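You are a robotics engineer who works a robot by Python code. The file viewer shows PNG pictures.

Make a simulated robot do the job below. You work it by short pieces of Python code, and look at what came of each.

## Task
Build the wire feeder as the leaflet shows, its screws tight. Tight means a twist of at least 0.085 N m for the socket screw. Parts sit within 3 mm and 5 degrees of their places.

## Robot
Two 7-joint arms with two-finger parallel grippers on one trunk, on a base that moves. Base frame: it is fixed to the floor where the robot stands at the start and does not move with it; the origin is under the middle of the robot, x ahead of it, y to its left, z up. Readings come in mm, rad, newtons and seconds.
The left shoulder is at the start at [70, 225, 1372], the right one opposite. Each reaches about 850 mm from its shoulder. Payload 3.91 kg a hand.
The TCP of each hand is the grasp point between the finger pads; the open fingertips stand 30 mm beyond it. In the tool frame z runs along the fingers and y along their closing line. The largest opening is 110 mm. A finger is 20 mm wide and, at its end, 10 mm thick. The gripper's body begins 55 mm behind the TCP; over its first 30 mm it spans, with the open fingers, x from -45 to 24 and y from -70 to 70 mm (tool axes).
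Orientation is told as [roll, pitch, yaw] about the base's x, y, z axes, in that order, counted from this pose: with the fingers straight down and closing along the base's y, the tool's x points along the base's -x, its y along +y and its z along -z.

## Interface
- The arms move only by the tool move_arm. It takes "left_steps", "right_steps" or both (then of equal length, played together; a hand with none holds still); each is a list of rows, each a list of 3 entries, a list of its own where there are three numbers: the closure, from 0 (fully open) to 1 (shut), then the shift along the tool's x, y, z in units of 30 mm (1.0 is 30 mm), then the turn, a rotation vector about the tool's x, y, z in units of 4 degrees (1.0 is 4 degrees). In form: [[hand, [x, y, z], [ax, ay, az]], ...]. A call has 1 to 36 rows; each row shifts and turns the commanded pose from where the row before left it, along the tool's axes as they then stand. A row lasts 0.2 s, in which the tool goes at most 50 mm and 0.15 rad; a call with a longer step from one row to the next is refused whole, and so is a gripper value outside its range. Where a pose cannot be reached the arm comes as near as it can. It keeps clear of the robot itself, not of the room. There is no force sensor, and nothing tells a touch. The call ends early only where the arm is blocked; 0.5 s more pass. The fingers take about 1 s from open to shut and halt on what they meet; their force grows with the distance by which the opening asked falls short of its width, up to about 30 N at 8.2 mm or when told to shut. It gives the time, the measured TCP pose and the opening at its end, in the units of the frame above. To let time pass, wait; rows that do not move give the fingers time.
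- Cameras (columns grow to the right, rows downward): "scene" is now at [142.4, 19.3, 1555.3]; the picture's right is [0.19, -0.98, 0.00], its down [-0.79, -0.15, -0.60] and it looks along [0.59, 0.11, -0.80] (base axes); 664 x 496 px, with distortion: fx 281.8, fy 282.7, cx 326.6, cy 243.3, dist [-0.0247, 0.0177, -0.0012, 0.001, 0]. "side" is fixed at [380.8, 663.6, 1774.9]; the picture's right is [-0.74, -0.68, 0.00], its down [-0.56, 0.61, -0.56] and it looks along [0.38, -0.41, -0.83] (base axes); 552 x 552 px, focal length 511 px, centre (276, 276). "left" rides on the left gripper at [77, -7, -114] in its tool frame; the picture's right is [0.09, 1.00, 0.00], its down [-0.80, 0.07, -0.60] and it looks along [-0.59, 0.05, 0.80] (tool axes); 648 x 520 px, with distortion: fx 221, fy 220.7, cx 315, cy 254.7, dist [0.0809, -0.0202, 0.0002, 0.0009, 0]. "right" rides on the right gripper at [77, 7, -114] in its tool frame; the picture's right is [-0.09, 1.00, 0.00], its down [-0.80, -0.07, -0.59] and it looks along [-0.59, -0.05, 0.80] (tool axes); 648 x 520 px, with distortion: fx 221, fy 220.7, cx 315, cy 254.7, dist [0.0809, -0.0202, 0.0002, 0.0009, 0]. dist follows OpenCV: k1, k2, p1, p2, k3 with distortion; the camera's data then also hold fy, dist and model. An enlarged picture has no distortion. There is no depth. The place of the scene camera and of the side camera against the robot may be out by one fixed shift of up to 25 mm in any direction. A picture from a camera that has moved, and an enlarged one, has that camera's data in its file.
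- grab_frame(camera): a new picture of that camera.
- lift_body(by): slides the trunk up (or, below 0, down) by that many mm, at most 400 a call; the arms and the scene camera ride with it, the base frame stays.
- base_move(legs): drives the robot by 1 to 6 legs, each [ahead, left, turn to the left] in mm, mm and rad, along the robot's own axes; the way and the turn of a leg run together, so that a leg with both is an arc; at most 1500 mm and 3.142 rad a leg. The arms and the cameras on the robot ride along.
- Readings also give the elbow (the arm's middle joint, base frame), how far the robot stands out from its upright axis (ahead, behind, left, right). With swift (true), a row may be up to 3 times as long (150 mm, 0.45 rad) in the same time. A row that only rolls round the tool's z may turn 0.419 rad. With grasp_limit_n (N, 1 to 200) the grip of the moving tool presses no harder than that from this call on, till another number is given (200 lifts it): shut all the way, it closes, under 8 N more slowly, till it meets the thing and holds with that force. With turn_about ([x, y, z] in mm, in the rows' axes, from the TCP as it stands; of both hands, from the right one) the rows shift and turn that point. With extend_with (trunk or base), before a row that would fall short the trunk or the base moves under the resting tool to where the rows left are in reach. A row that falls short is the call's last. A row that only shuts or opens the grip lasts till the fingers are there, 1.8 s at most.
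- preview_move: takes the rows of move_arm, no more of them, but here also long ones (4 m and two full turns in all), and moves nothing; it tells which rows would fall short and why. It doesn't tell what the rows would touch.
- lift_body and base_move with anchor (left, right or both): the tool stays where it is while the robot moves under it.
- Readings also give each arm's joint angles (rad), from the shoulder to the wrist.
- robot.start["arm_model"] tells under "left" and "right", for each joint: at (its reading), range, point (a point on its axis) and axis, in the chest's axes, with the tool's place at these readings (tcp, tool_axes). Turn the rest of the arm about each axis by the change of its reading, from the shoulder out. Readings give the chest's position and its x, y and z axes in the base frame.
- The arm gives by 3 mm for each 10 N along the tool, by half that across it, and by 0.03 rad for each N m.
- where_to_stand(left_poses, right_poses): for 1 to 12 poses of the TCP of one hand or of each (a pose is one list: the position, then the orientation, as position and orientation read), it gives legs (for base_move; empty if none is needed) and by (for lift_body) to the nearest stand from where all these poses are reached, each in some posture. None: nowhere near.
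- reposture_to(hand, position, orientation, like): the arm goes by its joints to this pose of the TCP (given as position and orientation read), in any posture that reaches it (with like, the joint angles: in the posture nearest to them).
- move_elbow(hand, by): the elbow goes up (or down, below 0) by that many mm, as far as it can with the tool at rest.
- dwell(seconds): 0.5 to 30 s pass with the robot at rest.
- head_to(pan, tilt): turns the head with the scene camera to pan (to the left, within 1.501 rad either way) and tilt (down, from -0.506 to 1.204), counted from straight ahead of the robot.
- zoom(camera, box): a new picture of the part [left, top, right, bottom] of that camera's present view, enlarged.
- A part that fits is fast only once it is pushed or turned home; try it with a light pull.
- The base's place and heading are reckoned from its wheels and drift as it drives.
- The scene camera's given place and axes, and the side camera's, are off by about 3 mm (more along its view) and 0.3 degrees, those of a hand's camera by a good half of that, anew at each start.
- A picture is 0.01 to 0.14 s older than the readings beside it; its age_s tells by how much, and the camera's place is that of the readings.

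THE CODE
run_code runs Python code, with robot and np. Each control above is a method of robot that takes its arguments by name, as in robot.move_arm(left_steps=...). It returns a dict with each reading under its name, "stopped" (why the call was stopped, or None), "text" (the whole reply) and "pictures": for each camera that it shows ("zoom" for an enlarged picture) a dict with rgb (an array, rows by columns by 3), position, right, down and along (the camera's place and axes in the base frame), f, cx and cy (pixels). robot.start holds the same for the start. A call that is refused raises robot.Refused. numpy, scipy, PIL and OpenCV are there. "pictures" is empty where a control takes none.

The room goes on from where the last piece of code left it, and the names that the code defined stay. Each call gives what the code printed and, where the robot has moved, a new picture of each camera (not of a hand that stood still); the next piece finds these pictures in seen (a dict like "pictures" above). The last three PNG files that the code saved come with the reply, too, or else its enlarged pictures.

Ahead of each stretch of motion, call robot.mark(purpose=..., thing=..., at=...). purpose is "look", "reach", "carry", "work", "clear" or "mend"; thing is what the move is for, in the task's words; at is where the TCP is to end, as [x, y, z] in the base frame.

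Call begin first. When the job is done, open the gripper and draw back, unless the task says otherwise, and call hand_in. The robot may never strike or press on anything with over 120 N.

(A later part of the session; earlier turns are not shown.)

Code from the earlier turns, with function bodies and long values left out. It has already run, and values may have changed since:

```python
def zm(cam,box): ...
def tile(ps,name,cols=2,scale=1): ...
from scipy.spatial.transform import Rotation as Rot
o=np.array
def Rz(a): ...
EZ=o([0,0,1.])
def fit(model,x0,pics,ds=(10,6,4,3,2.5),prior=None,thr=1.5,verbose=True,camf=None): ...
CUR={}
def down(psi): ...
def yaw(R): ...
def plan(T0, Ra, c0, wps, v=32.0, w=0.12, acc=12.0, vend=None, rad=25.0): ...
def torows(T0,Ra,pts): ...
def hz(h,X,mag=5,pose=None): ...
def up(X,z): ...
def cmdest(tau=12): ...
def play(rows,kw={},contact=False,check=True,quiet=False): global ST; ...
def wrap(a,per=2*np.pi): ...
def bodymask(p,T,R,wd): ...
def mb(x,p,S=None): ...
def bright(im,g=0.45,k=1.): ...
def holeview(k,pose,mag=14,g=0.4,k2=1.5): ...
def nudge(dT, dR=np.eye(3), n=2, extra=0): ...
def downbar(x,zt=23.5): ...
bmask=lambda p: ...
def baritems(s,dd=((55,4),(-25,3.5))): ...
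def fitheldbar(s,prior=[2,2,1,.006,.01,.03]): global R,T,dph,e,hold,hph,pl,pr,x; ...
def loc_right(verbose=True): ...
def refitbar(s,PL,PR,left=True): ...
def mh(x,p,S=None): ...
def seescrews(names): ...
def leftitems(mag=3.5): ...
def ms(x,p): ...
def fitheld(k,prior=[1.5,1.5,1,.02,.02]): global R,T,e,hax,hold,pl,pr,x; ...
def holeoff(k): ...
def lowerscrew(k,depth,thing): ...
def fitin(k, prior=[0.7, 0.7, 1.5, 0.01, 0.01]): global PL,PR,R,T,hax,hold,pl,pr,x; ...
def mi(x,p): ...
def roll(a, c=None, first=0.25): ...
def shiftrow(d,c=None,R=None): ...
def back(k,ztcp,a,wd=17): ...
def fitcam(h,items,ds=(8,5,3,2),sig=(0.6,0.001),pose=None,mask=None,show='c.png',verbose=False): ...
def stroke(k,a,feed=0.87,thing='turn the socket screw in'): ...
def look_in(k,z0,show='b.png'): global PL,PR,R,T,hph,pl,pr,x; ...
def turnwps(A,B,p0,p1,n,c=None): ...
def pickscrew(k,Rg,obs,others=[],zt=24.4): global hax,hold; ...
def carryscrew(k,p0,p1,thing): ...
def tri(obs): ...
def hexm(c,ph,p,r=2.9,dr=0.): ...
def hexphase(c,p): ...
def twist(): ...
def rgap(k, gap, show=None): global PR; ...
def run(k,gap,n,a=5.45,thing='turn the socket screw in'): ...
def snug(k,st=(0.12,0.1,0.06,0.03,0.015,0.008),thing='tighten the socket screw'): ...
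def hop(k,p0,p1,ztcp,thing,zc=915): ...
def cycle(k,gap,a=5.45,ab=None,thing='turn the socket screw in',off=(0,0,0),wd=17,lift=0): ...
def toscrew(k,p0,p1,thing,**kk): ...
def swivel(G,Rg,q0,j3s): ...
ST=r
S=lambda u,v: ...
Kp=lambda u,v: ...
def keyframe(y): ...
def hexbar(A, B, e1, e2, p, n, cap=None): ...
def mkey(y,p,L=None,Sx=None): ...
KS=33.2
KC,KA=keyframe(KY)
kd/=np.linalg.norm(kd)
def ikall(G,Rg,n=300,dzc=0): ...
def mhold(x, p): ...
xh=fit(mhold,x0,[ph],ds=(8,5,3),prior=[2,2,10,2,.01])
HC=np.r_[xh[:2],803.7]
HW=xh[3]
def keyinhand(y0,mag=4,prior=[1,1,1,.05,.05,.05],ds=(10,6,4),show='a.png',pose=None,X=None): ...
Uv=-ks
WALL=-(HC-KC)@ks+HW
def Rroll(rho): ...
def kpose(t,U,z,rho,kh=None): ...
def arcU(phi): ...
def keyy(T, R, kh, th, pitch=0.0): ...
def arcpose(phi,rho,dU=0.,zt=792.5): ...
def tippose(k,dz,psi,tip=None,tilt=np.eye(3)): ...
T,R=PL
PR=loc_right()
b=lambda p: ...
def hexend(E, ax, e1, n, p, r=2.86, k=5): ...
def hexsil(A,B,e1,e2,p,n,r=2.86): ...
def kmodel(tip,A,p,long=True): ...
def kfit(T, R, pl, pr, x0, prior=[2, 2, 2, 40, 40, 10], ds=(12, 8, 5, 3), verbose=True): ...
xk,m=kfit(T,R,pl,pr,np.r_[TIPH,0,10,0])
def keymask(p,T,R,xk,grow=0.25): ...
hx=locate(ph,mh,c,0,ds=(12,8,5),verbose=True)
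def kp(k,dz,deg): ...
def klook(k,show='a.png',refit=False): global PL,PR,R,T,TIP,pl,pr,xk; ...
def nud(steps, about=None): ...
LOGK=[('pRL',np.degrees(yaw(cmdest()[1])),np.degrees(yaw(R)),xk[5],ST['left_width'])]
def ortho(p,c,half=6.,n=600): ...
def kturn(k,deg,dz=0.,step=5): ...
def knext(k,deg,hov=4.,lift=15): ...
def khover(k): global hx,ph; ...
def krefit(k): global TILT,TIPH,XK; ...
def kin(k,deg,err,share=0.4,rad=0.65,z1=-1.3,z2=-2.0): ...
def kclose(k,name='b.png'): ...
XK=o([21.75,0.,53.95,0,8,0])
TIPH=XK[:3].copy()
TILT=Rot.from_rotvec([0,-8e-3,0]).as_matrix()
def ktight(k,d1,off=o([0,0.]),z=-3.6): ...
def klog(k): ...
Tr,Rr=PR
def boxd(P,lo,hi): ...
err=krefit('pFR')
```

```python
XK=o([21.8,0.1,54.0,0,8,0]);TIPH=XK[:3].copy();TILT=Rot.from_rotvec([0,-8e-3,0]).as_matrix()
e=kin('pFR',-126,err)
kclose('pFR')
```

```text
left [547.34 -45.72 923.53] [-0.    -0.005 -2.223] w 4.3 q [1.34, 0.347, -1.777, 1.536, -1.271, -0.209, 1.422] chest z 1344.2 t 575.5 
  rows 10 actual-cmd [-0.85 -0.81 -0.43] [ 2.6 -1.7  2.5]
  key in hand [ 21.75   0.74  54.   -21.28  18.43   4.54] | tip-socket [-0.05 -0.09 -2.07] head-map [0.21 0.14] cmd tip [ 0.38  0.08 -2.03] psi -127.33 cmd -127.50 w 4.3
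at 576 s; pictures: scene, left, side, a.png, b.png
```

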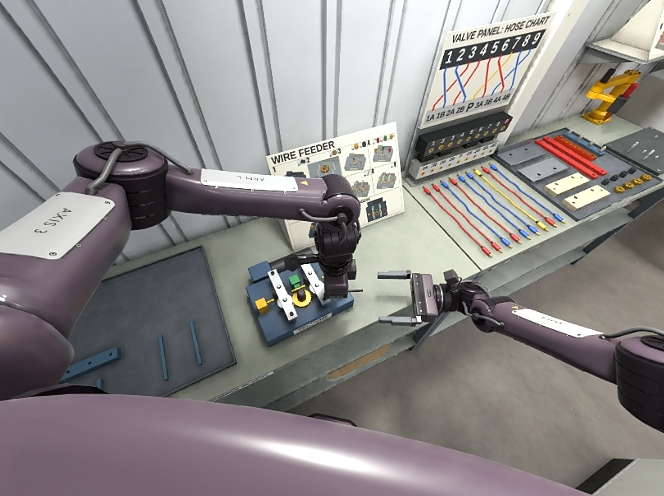

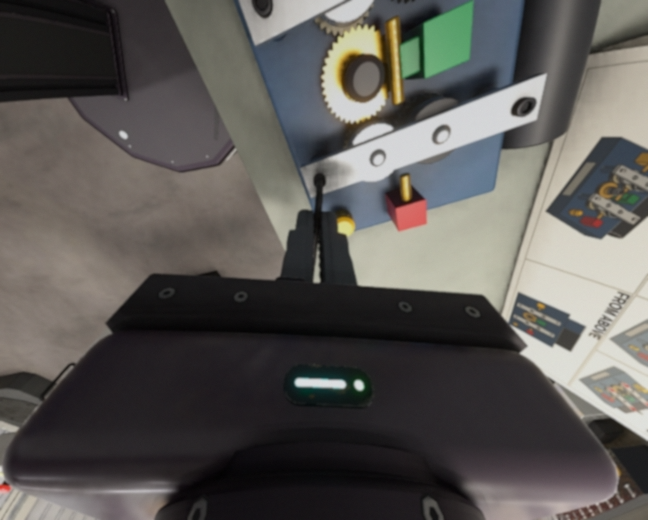

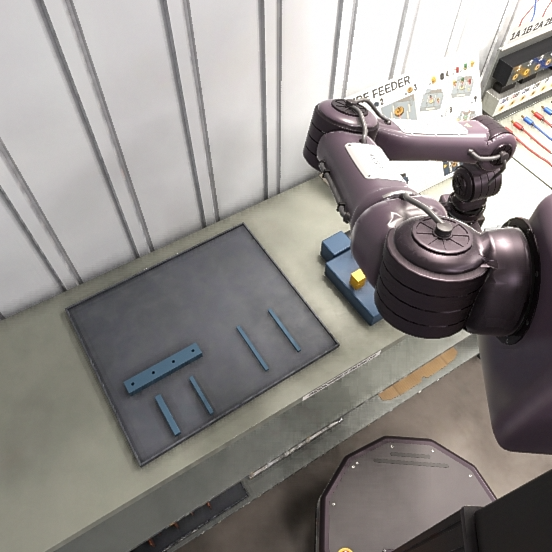

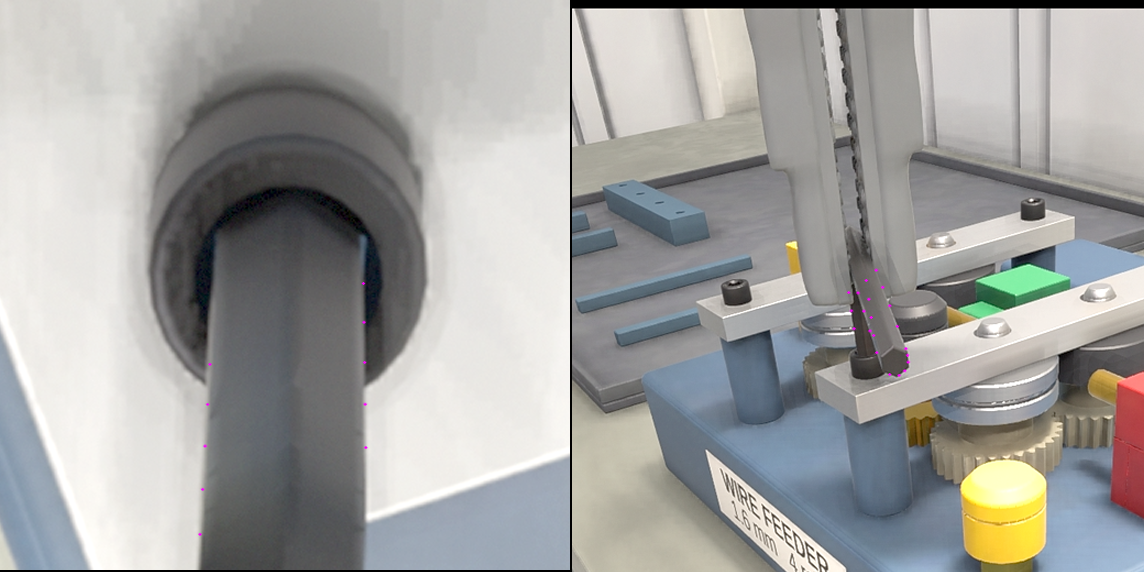

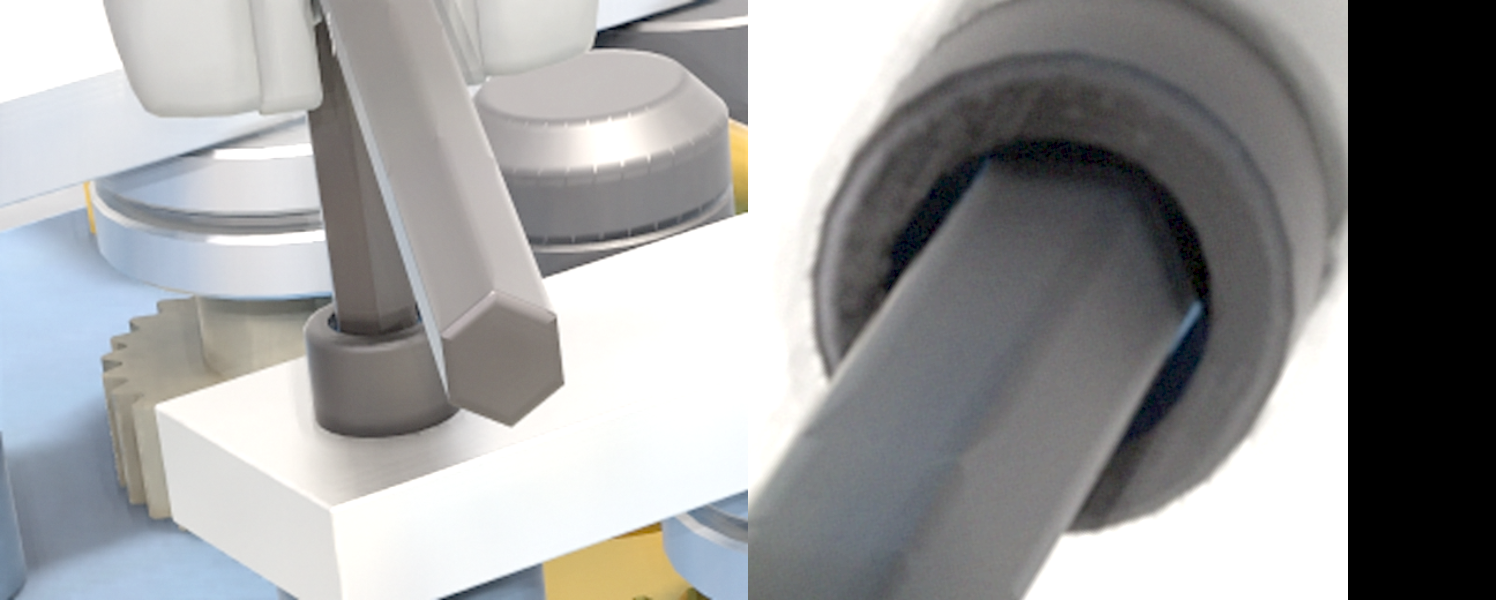

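```python
ktight('pFR',-167,off=o([0.25,0.0]))
kclose('pFR')
```

```text
left [539.87 -33.13 922.61] [-0.    -0.004 -2.906] w 4.3 q [1.407, 0.34, -1.883, 1.597, -1.204, -0.164, 0.81] chest z 1344.3 t 577.8 
  rows 10 actual-cmd [-0.66 -0.44  0.22] [ 1.1 -3.7  8.7]
  key in hand [ 21.86  -0.06  53.88  -3.72  16.1  -14.17] | tip-socket [-0.19 -0.02 -3.72] head-map [0.05 0.13] cmd tip [ 0.47  0.12 -3.6 ] psi -166.44 cmd -167.00 w 4.3
   pRL cmd -132.53 hand -132.01 key -131.19  wrist lag 9.0 pad lag 14.3 mrad w 4.1
   pRL cmd -138.53 hand -138.09 key -137.16  wrist lag 7.7 pad lag 16.3 mrad w 4.2
   pRL cmd -162.53 hand -161.85 key -160.34  wrist lag 11.9 pad lag 26.3 mrad w 4.3
   pRR cmd 178.00 hand 178.26 key 179.43  wrist lag 4.6 pad lag 20.4 mrad w 4.3
   pFR cmd -167.00 hand -166.44 key -165.63  wrist lag 9.8 pad lag 14.2 mrad w 4.3
at 578 s; pictures: scene, left, side, a.png, b.png
```

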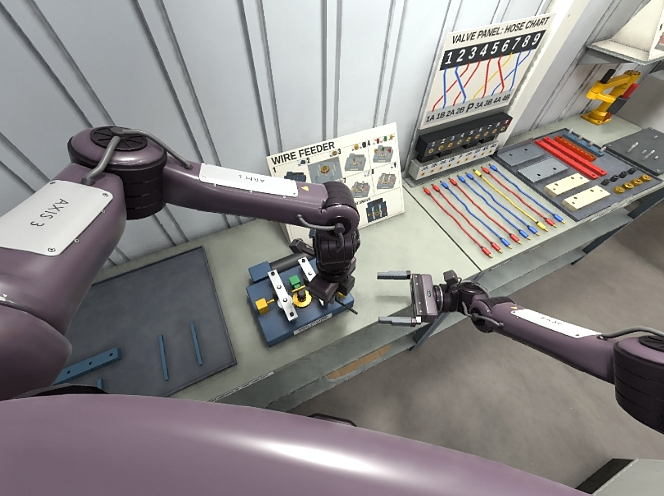

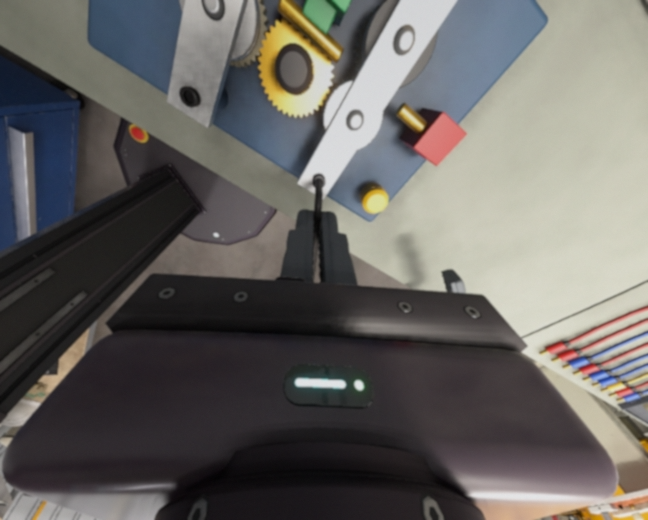

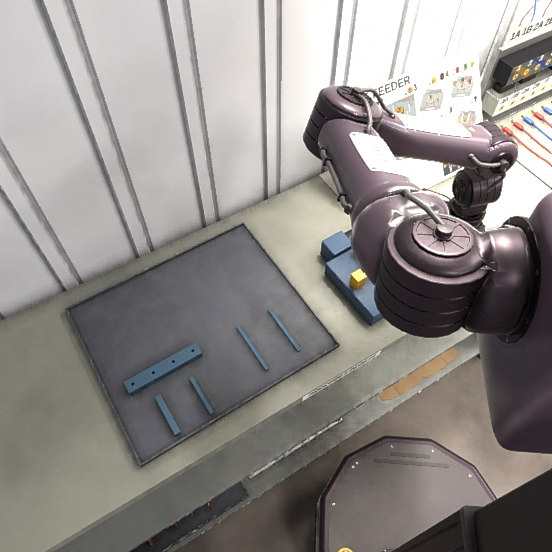

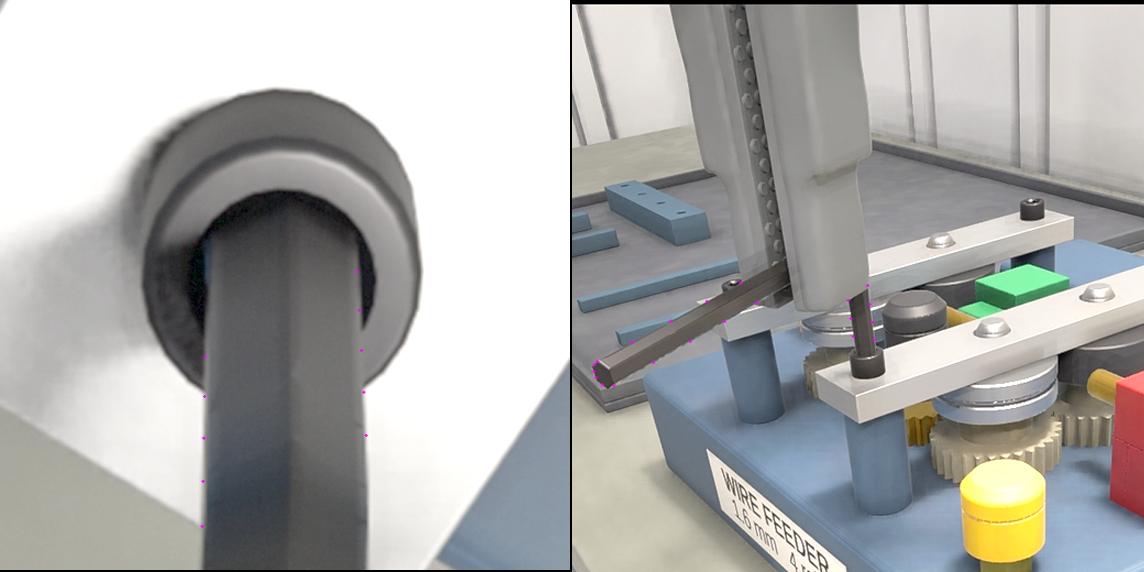

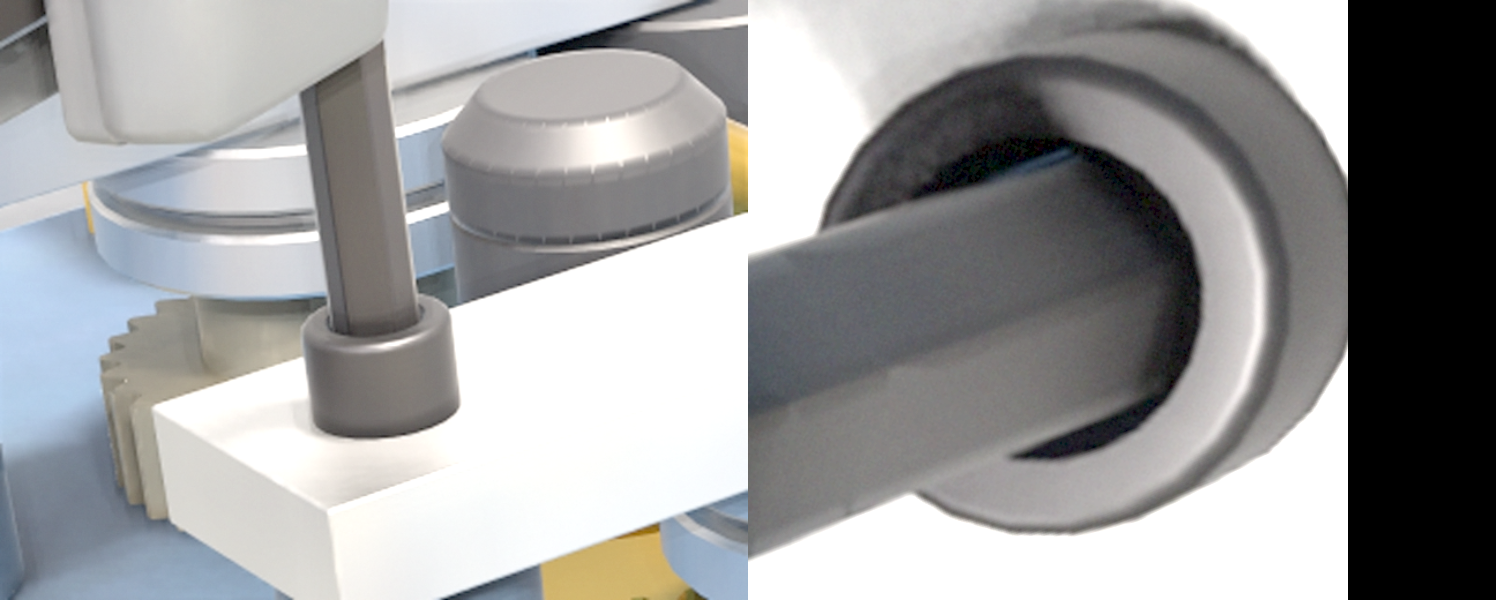

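```python
def padpic():
    T,R=CUR['left'];ps=[zm('left',[298,196,352,240]) for i in range(3)];return np.mean([p['rgb'] for p in ps],0).astype(np.uint8)
PP={'FR loaded':padpic()}
knext('pFL',-94,hov=6)
e=khover('pFL')
err=krefit('pFL')
PP['free']=padpic()
tile([bright(PP['FR loaded'],.55,2.),bright(PP['free'],.55,2.)],'c.png')
```

```text
[[-20.3, -87.4, -3.6], [-20.3, -87.4, -3.0], [-20.3, -87.4, -0.6], [-20.3, -87.4, 6.2], [-18.5, -82.9, 14.1], [-16.5, -75.2, 15.3], [-13.6, -64.8, 15.3], [-11.0, -54.5, 15.3], [-8.6, -44.4, 15.2], [-6.5, -34.6, 15.2], [-4.6, -25.2, 15.1], [-3.0, -16.7, 15.1], [-1.8, -9.9, 15.0], [-1.3, -5.5, 14.7], [-1.4, -3.1, 14.1], [0.0, 0.0, 9.9], [0.0, 0.0, 6.0]]
left [579.64  38.4  932.02] [-0.001 -0.005 -1.642] w 4.3 q [1.368, 0.637, -1.82, 1.847, -1.248, -0.262, 2.011] chest z 1341.4 t 581.5 
  rows 17 actual-cmd [-0.32  0.18  0.03] [ 2.4  0.5 -1.3]
  key in hand [ 22.05   0.49  54.48 -16.36  11.76   5.76] | tip-socket [0.33 1.52 5.42] head-map [ 0.09 -0.09] cmd tip [-0.13  0.09  6.  ] psi -94.05 cmd -94.02 w 4.3
  fit [ 22.06   0.37  54.06 -11.78  16.39   7.6 ] inl 79/129 med 0.42
  tip-socket [0.21 1.57 5.84] actual-cmd [ 0.14  1.12 -0.1 ]
at 581 s; pictures: scene, left, side, a.png, b.png, c.png
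```

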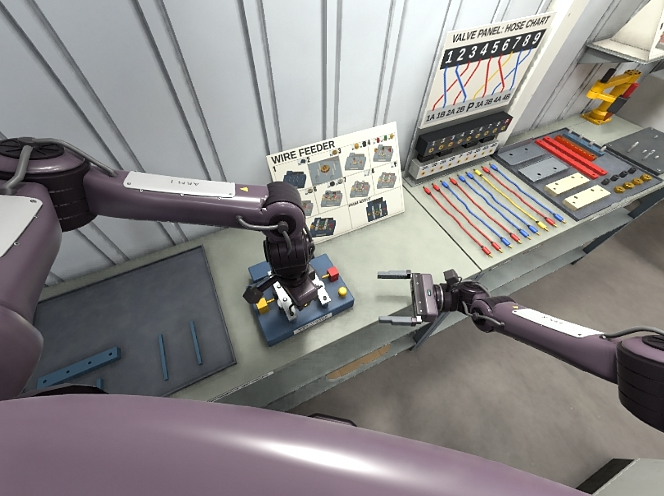

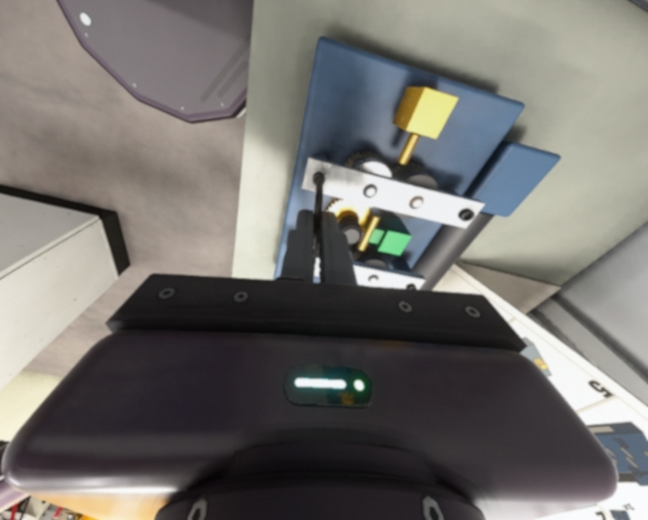

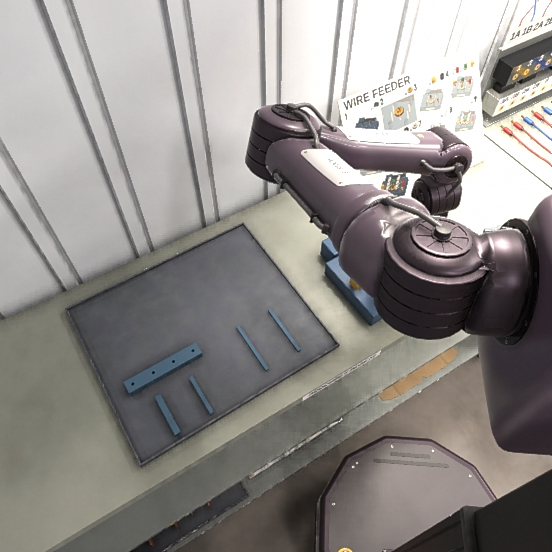

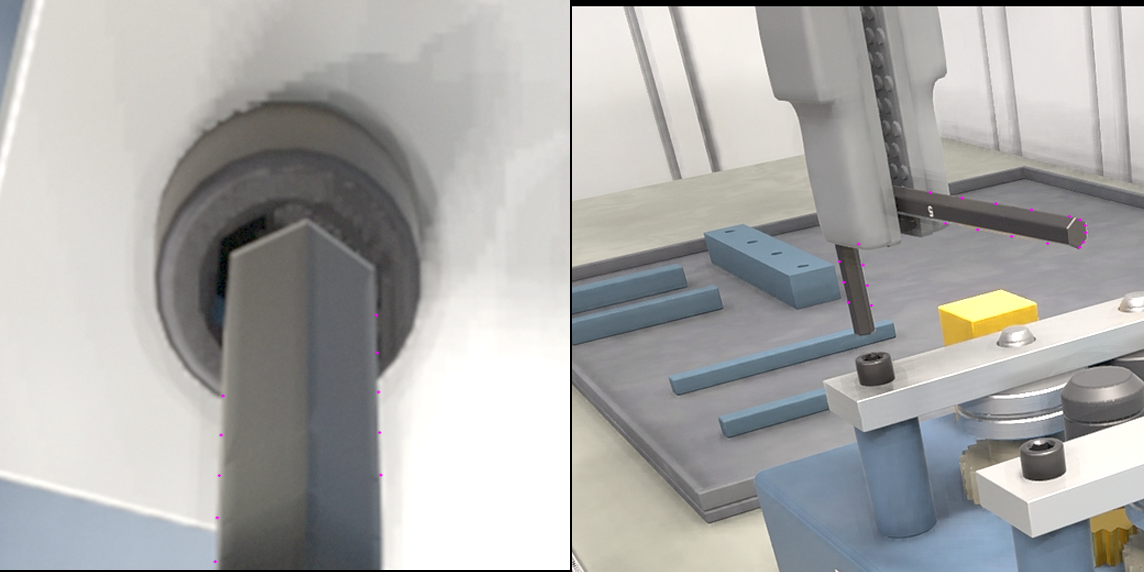

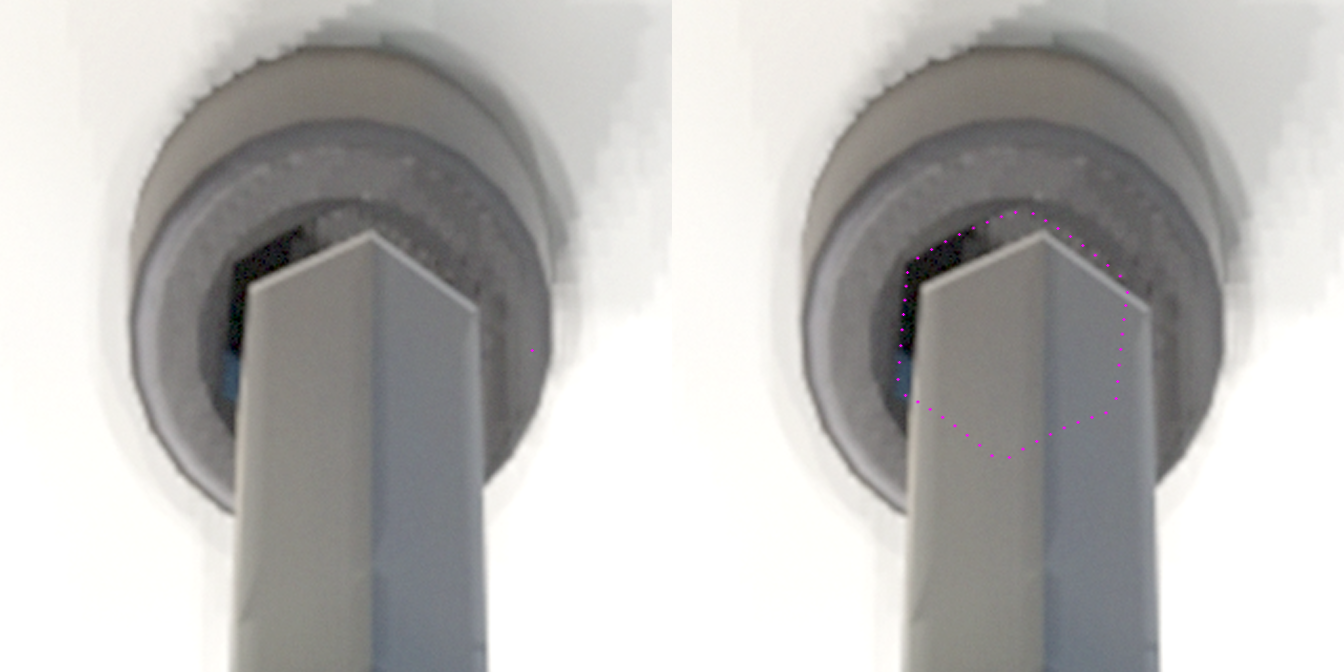

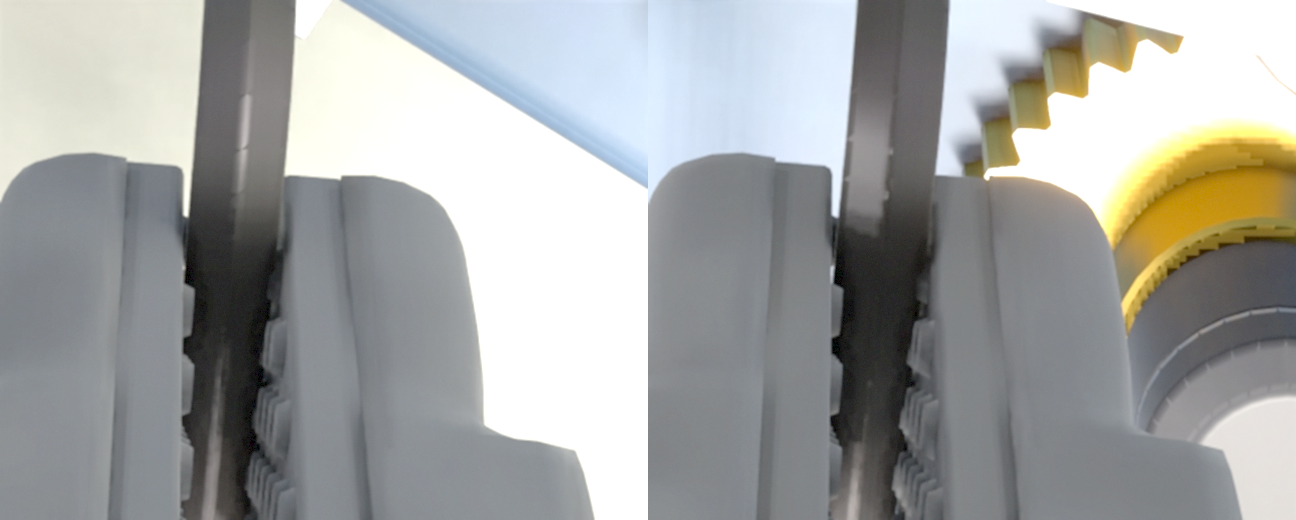

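```python
XK=o([22.0,0.2,54.0,-6,12,3]);TIPH=XK[:3].copy();TILT=Rot.from_rotvec([0,-10e-3,0]).as_matrix()
e=kin('pFL',-93.5,err)
kclose('pFL')
```

```text
left [579.52  38.71 925.17] [ 0.004 -0.01  -1.653] w 4.3 q [1.354, 0.63, -1.827, 1.834, -1.23, -0.278, 1.991] chest z 1341.3 t 583.6 
  rows 10 actual-cmd [-0.12  1.18  1.11] [-0.4 -3.7  4.8]
  key in hand [ 22.17   0.72  54.44 -21.99  14.55   3.57] | tip-socket [-0.03  0.14 -1.98] head-map [0.11 0.  ] cmd tip [ 0.04 -0.57 -1.98] psi -94.67 cmd -95.00 w 4.3
at 584 s; pictures: scene, left, side, a.png, b.png
```

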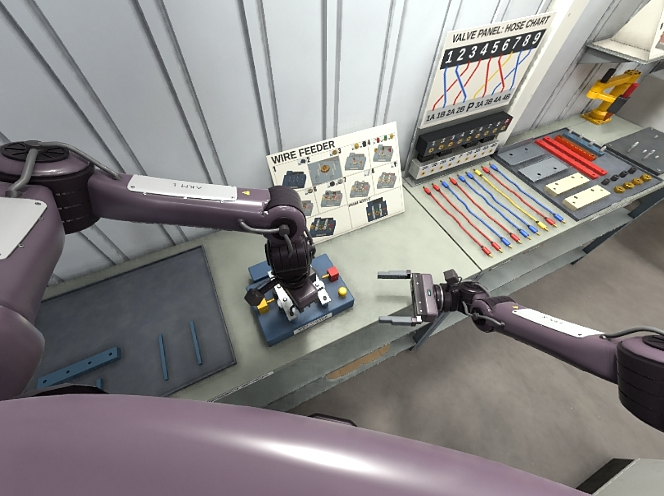

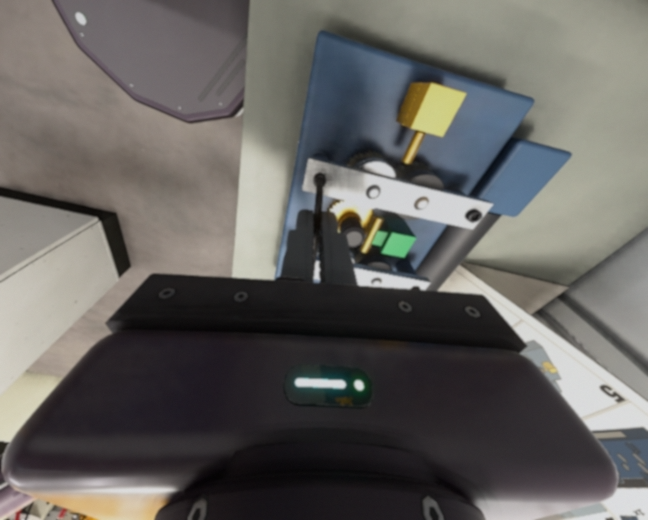

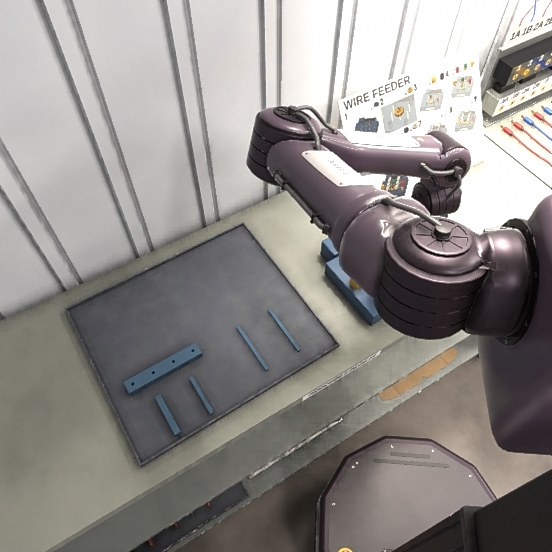

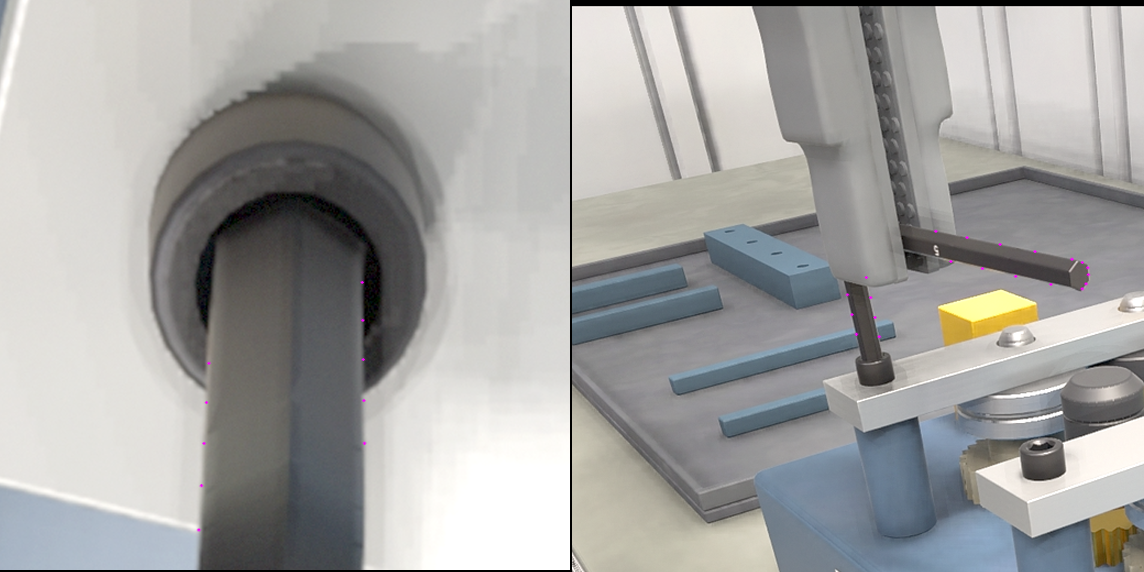

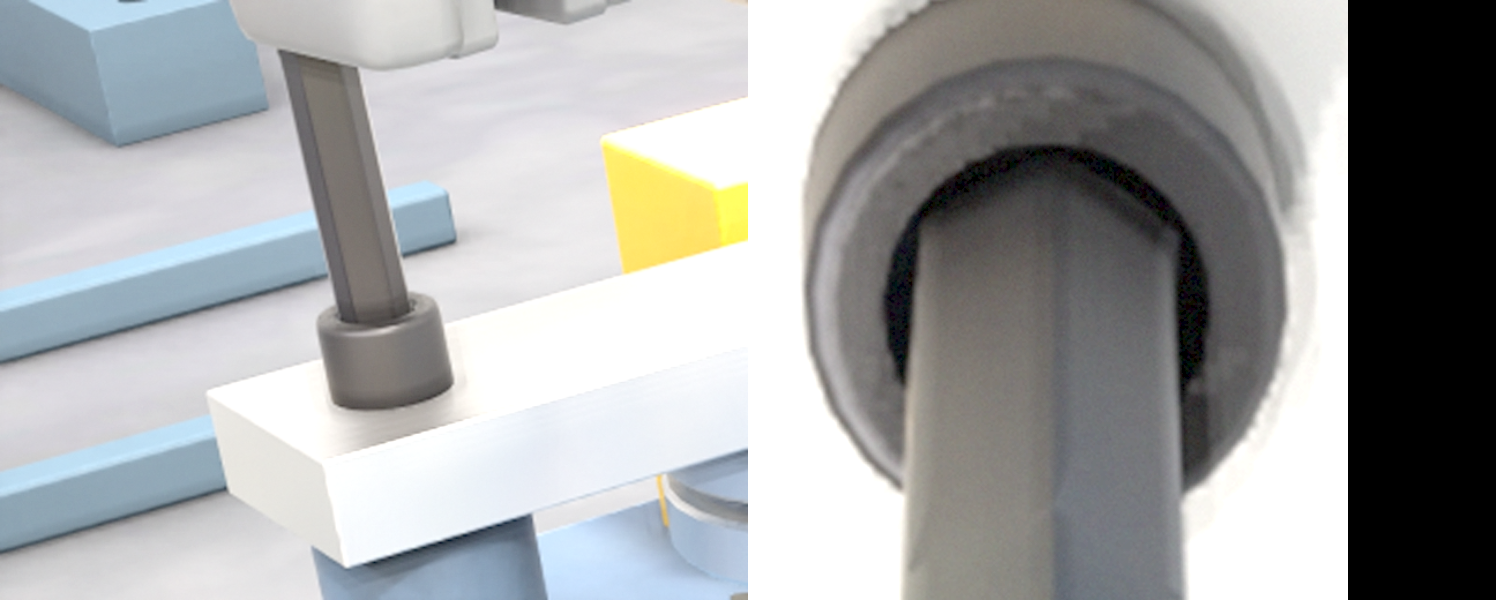

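```python
ktight('pFL',-134.5,off=o([0.,-0.3]))
kclose('pFL')
PP['FL loaded']=padpic()
tile([bright(PP['FL loaded'],.55,2.),bright(PP['free'],.55,2.)],'c.png')
```

```text
left [567.04  43.59 922.15] [ 0.004 -0.01  -2.341] w 4.3 q [1.4, 0.607, -1.909, 1.866, -1.176, -0.265, 1.354] chest z 1345.2 t 585.8 
  rows 10 actual-cmd [ 0.46 -0.28 -0.28] [-2.6 -2.8  6.5]
  key in hand [ 21.84  -0.13  52.61  -2.76  30.6  -12.93] | tip-socket [-0.07 -0.2  -1.97] head-map [ 0.19 -0.07] cmd tip [ 0.1  -0.42 -3.6 ] psi -134.07 cmd -134.50 w 4.3
   pRL cmd -132.53 hand -132.01 key -131.19  wrist lag 9.0 pad lag 14.3 mrad w 4.1
   pRL cmd -138.53 hand -138.09 key -137.16  wrist lag 7.7 pad lag 16.3 mrad w 4.2
   pRL cmd -162.53 hand -161.85 key -160.34  wrist lag 11.9 pad lag 26.3 mrad w 4.3
   pRR cmd 178.00 hand 178.26 key 179.43  wrist lag 4.6 pad lag 20.4 mrad w 4.3
   pFR cmd -167.00 hand -166.44 key -165.63  wrist lag 9.8 pad lag 14.2 mrad w 4.3
   pFL cmd -134.50 hand -134.07 key -133.33  wrist lag 7.5 pad lag 12.9 mrad w 4.3
at 586 s; pictures: scene, left, side, a.png, b.png, c.png
```

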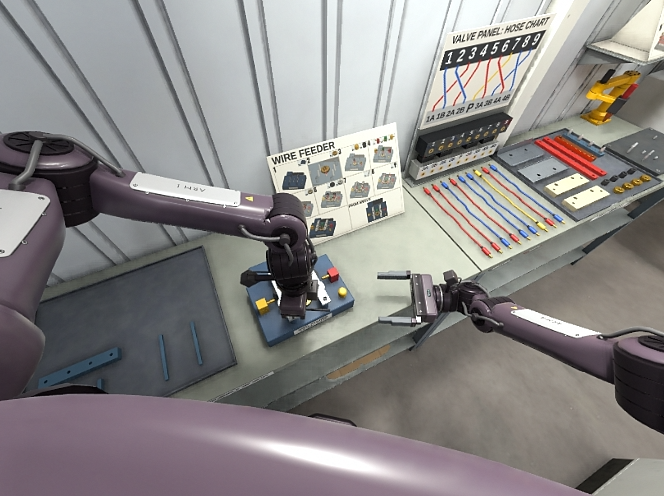

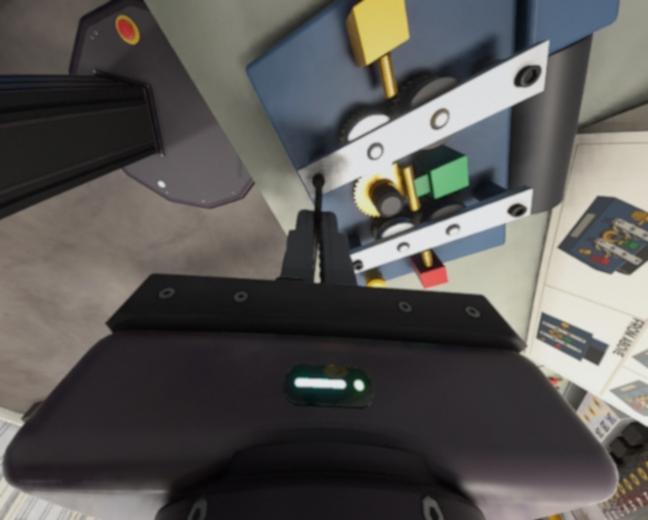

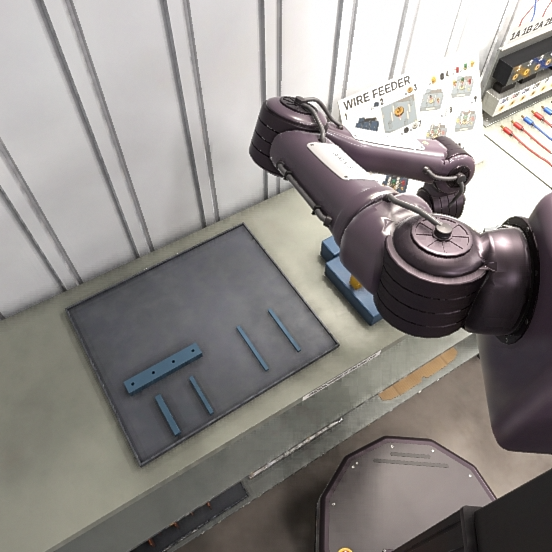

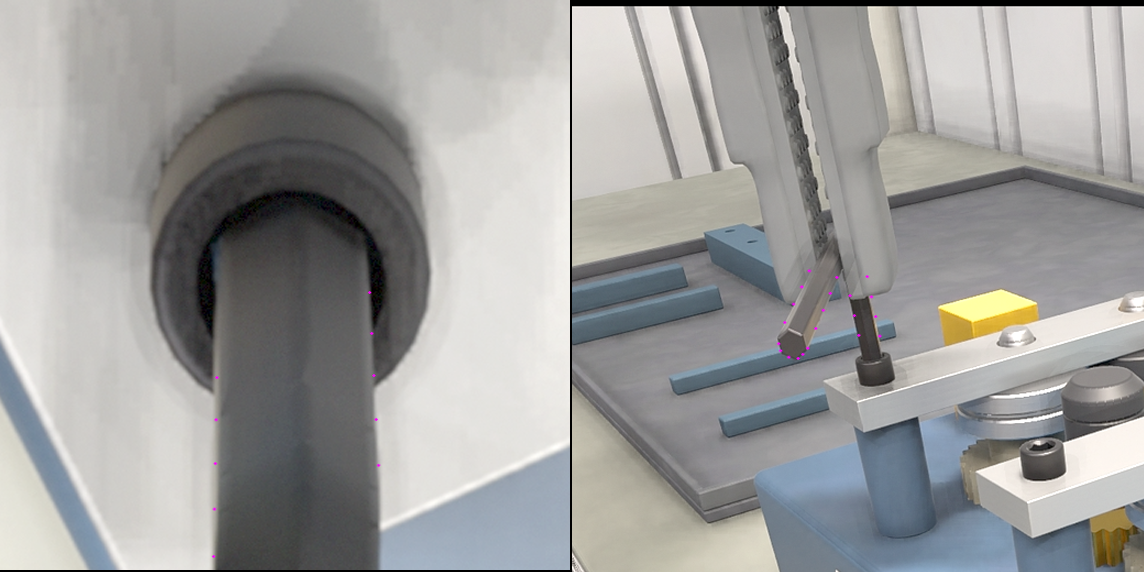

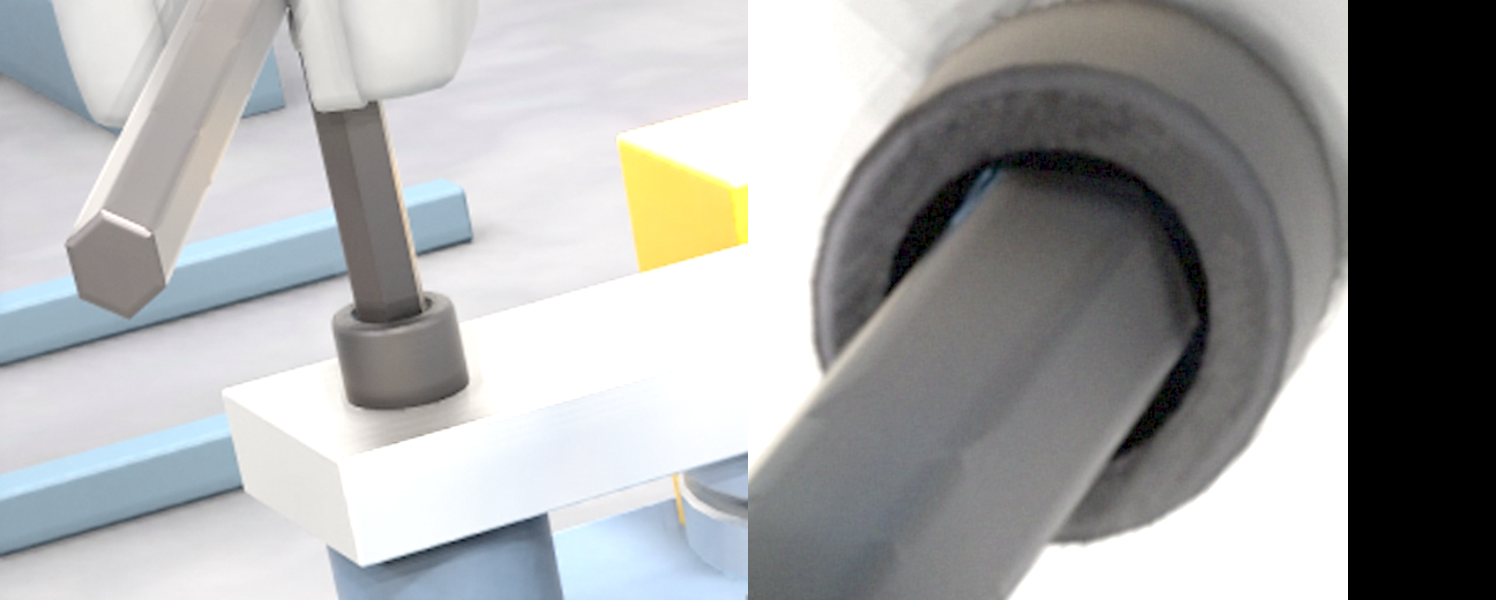

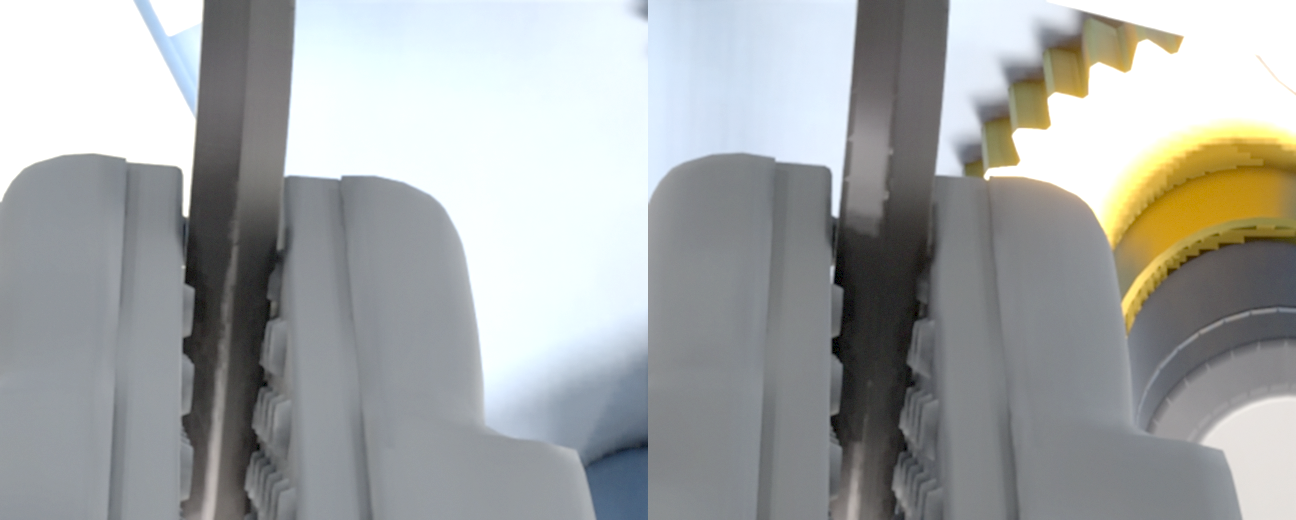

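```python
KH=o([21.7,0.1,20.8]);TT2=50.;FRONT=WALL-2*HW
T0,Ra=cmdest();pv=T0+Ra@XK[:3];Q=Rz(np.radians(4.5));Tb=pv+Q@(T0-pv);Rb=Q@Ra;Qh=Rz(np.radians(2.5))
G,R1=kpose(TT2,FRONT-2.5-4.5,794+KS,0)
pts=[(pv+Qh@(T0-pv),Qh@Ra,1.),(Tb+EZ*0.6,Rb,1.),(Tb+EZ*3,Rb,1.)]
mid=up(Tb+(G-Tb)*0.33,Tb[2]+28)
pts+=plan(Tb+EZ*3,Rb,1.,[(Tb+EZ*28,None,None),(mid,Rz(np.radians(9))@Rb,None),(G+EZ*32,R1,None),(G,None,None)],v=42,acc=12,vend=5,rad=[15,60,18],w=0.14)
for a,b_,_ in pts:
    tp=a+b_@TIPH;print(tp.round(0),'U-front %.1f'%((tp-KC)@Uv-FRONT),'t %.0f'%((tp-KC)@kd))
print(len(pts),robot.preview_move(left_steps=torows(T0,Ra,pts))['text'])
```

```text
[582.  59. 868.] U-front -111.9 t 539
[582.  59. 869.] U-front -111.9 t 539
[582.  59. 871.] U-front -111.9 t 539
[582.  59. 880.] U-front -111.9 t 539
[586.  67. 895.] U-front -110.1 t 530
[599.  95. 896.] U-front -103.6 t 500
[617. 131. 896.] U-front -95.1 t 460
[636. 168. 896.] U-front -86.5 t 420
[654. 205. 893.] U-front -77.9 t 380
[672. 241. 888.] U-front -69.3 t 340
[690. 277. 880.] U-front -60.9 t 301
[708. 313. 871.] U-front -52.4 t 261
[726. 349. 863.] U-front -43.9 t 222
[744. 385. 855.] U-front -35.5 t 183
[760. 418. 847.] U-front -27.8 t 147
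[774. 447. 840.] U-front -21.1 t 116
[787. 471. 834.] U-front -15.3 t 89
[797. 491. 830.] U-front -10.6 t 67
[803. 505. 820.] U-front -7.5 t 52
[804. 507. 807.] U-front -6.9 t 50
[804. 507. 798.] U-front -6.9 t 50
[804. 507. 794.] U-front -6.9 t 50
22 every row is in reach
at 586 s; pictures: scene, side
```

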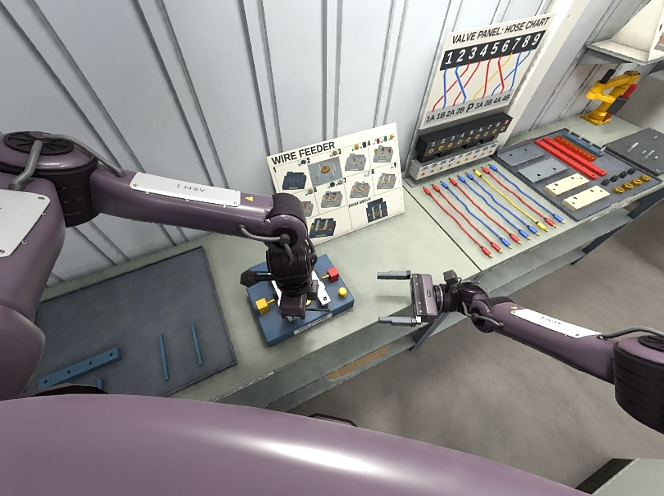

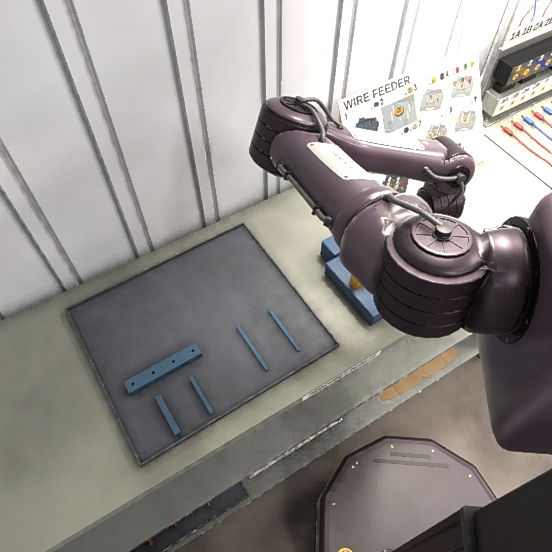

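```python
G,R1=kpose(TT2,FRONT-2.5-4.,808+KS,0)
pts=[(pv+Qh@(T0-pv),Qh@Ra,1.),(Tb+EZ*0.6,Rb,1.),(Tb+EZ*3,Rb,1.)]
pts+=plan(Tb+EZ*3,Rb,1.,[(Tb+EZ*28,None,None),(mid,Rz(np.radians(9))@Rb,None),(G+EZ*20,R1,None),(G,None,None)],v=42,acc=12,vend=6,rad=[15,60,18],w=0.14)
robot.mark(purpose='carry',thing='hex key back to the tray',at=G.tolist())
play(torows(T0,Ra,pts))
T,R=CUR['left']
ph=bodymask(hz('left',HC+kd*5,2.5),T,R,5.);xh2=fit(mhold,xh,[ph],ds=(8,5,3),prior=[2,2,10,.01,.01]);print('holder shift',(xh2-xh).round(2))
tp=T+R@TIPH;print('tip U-front %.2f z %.2f'%((tp-KC)@Uv-FRONT-(np.r_[xh2[:2]-xh[:2],0]@Uv),tp[2]))
y,pk=keyinhand(keyy(T,R,KH,np.radians(90)),prior=[.3,.3,.3,.01,.01,.01],mag=5)
```

```text
left [798.63 486.13 862.79] [-0.001  0.    -1.819] w 4.3 q [1.264, 1.817, -2.143, 1.653, -0.695, 0.01, 0.464] chest z 1340.7 t 591.1 
  rows 21 actual-cmd [-0.33  0.4   0.49] [-0.1  1.2  1.4]
  fit [826.86 514.09  -1.94  13.88  85.  ] inl 62/120 med 0.13
holder shift [-0.83  0.14 -0.86  0.   -0.  ]
tip U-front -6.47 z 808.79
  fit [803.89 507.06 841.79  -1.07   1.37  -1.38] inl 24/88 med 0.35
key corner in hand [21.59 -0.01 21.  ] long [-1.    0.02  0.01] short [0.011 0.016 1.   ]
at 591 s; pictures: scene, left, side, a.png
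```

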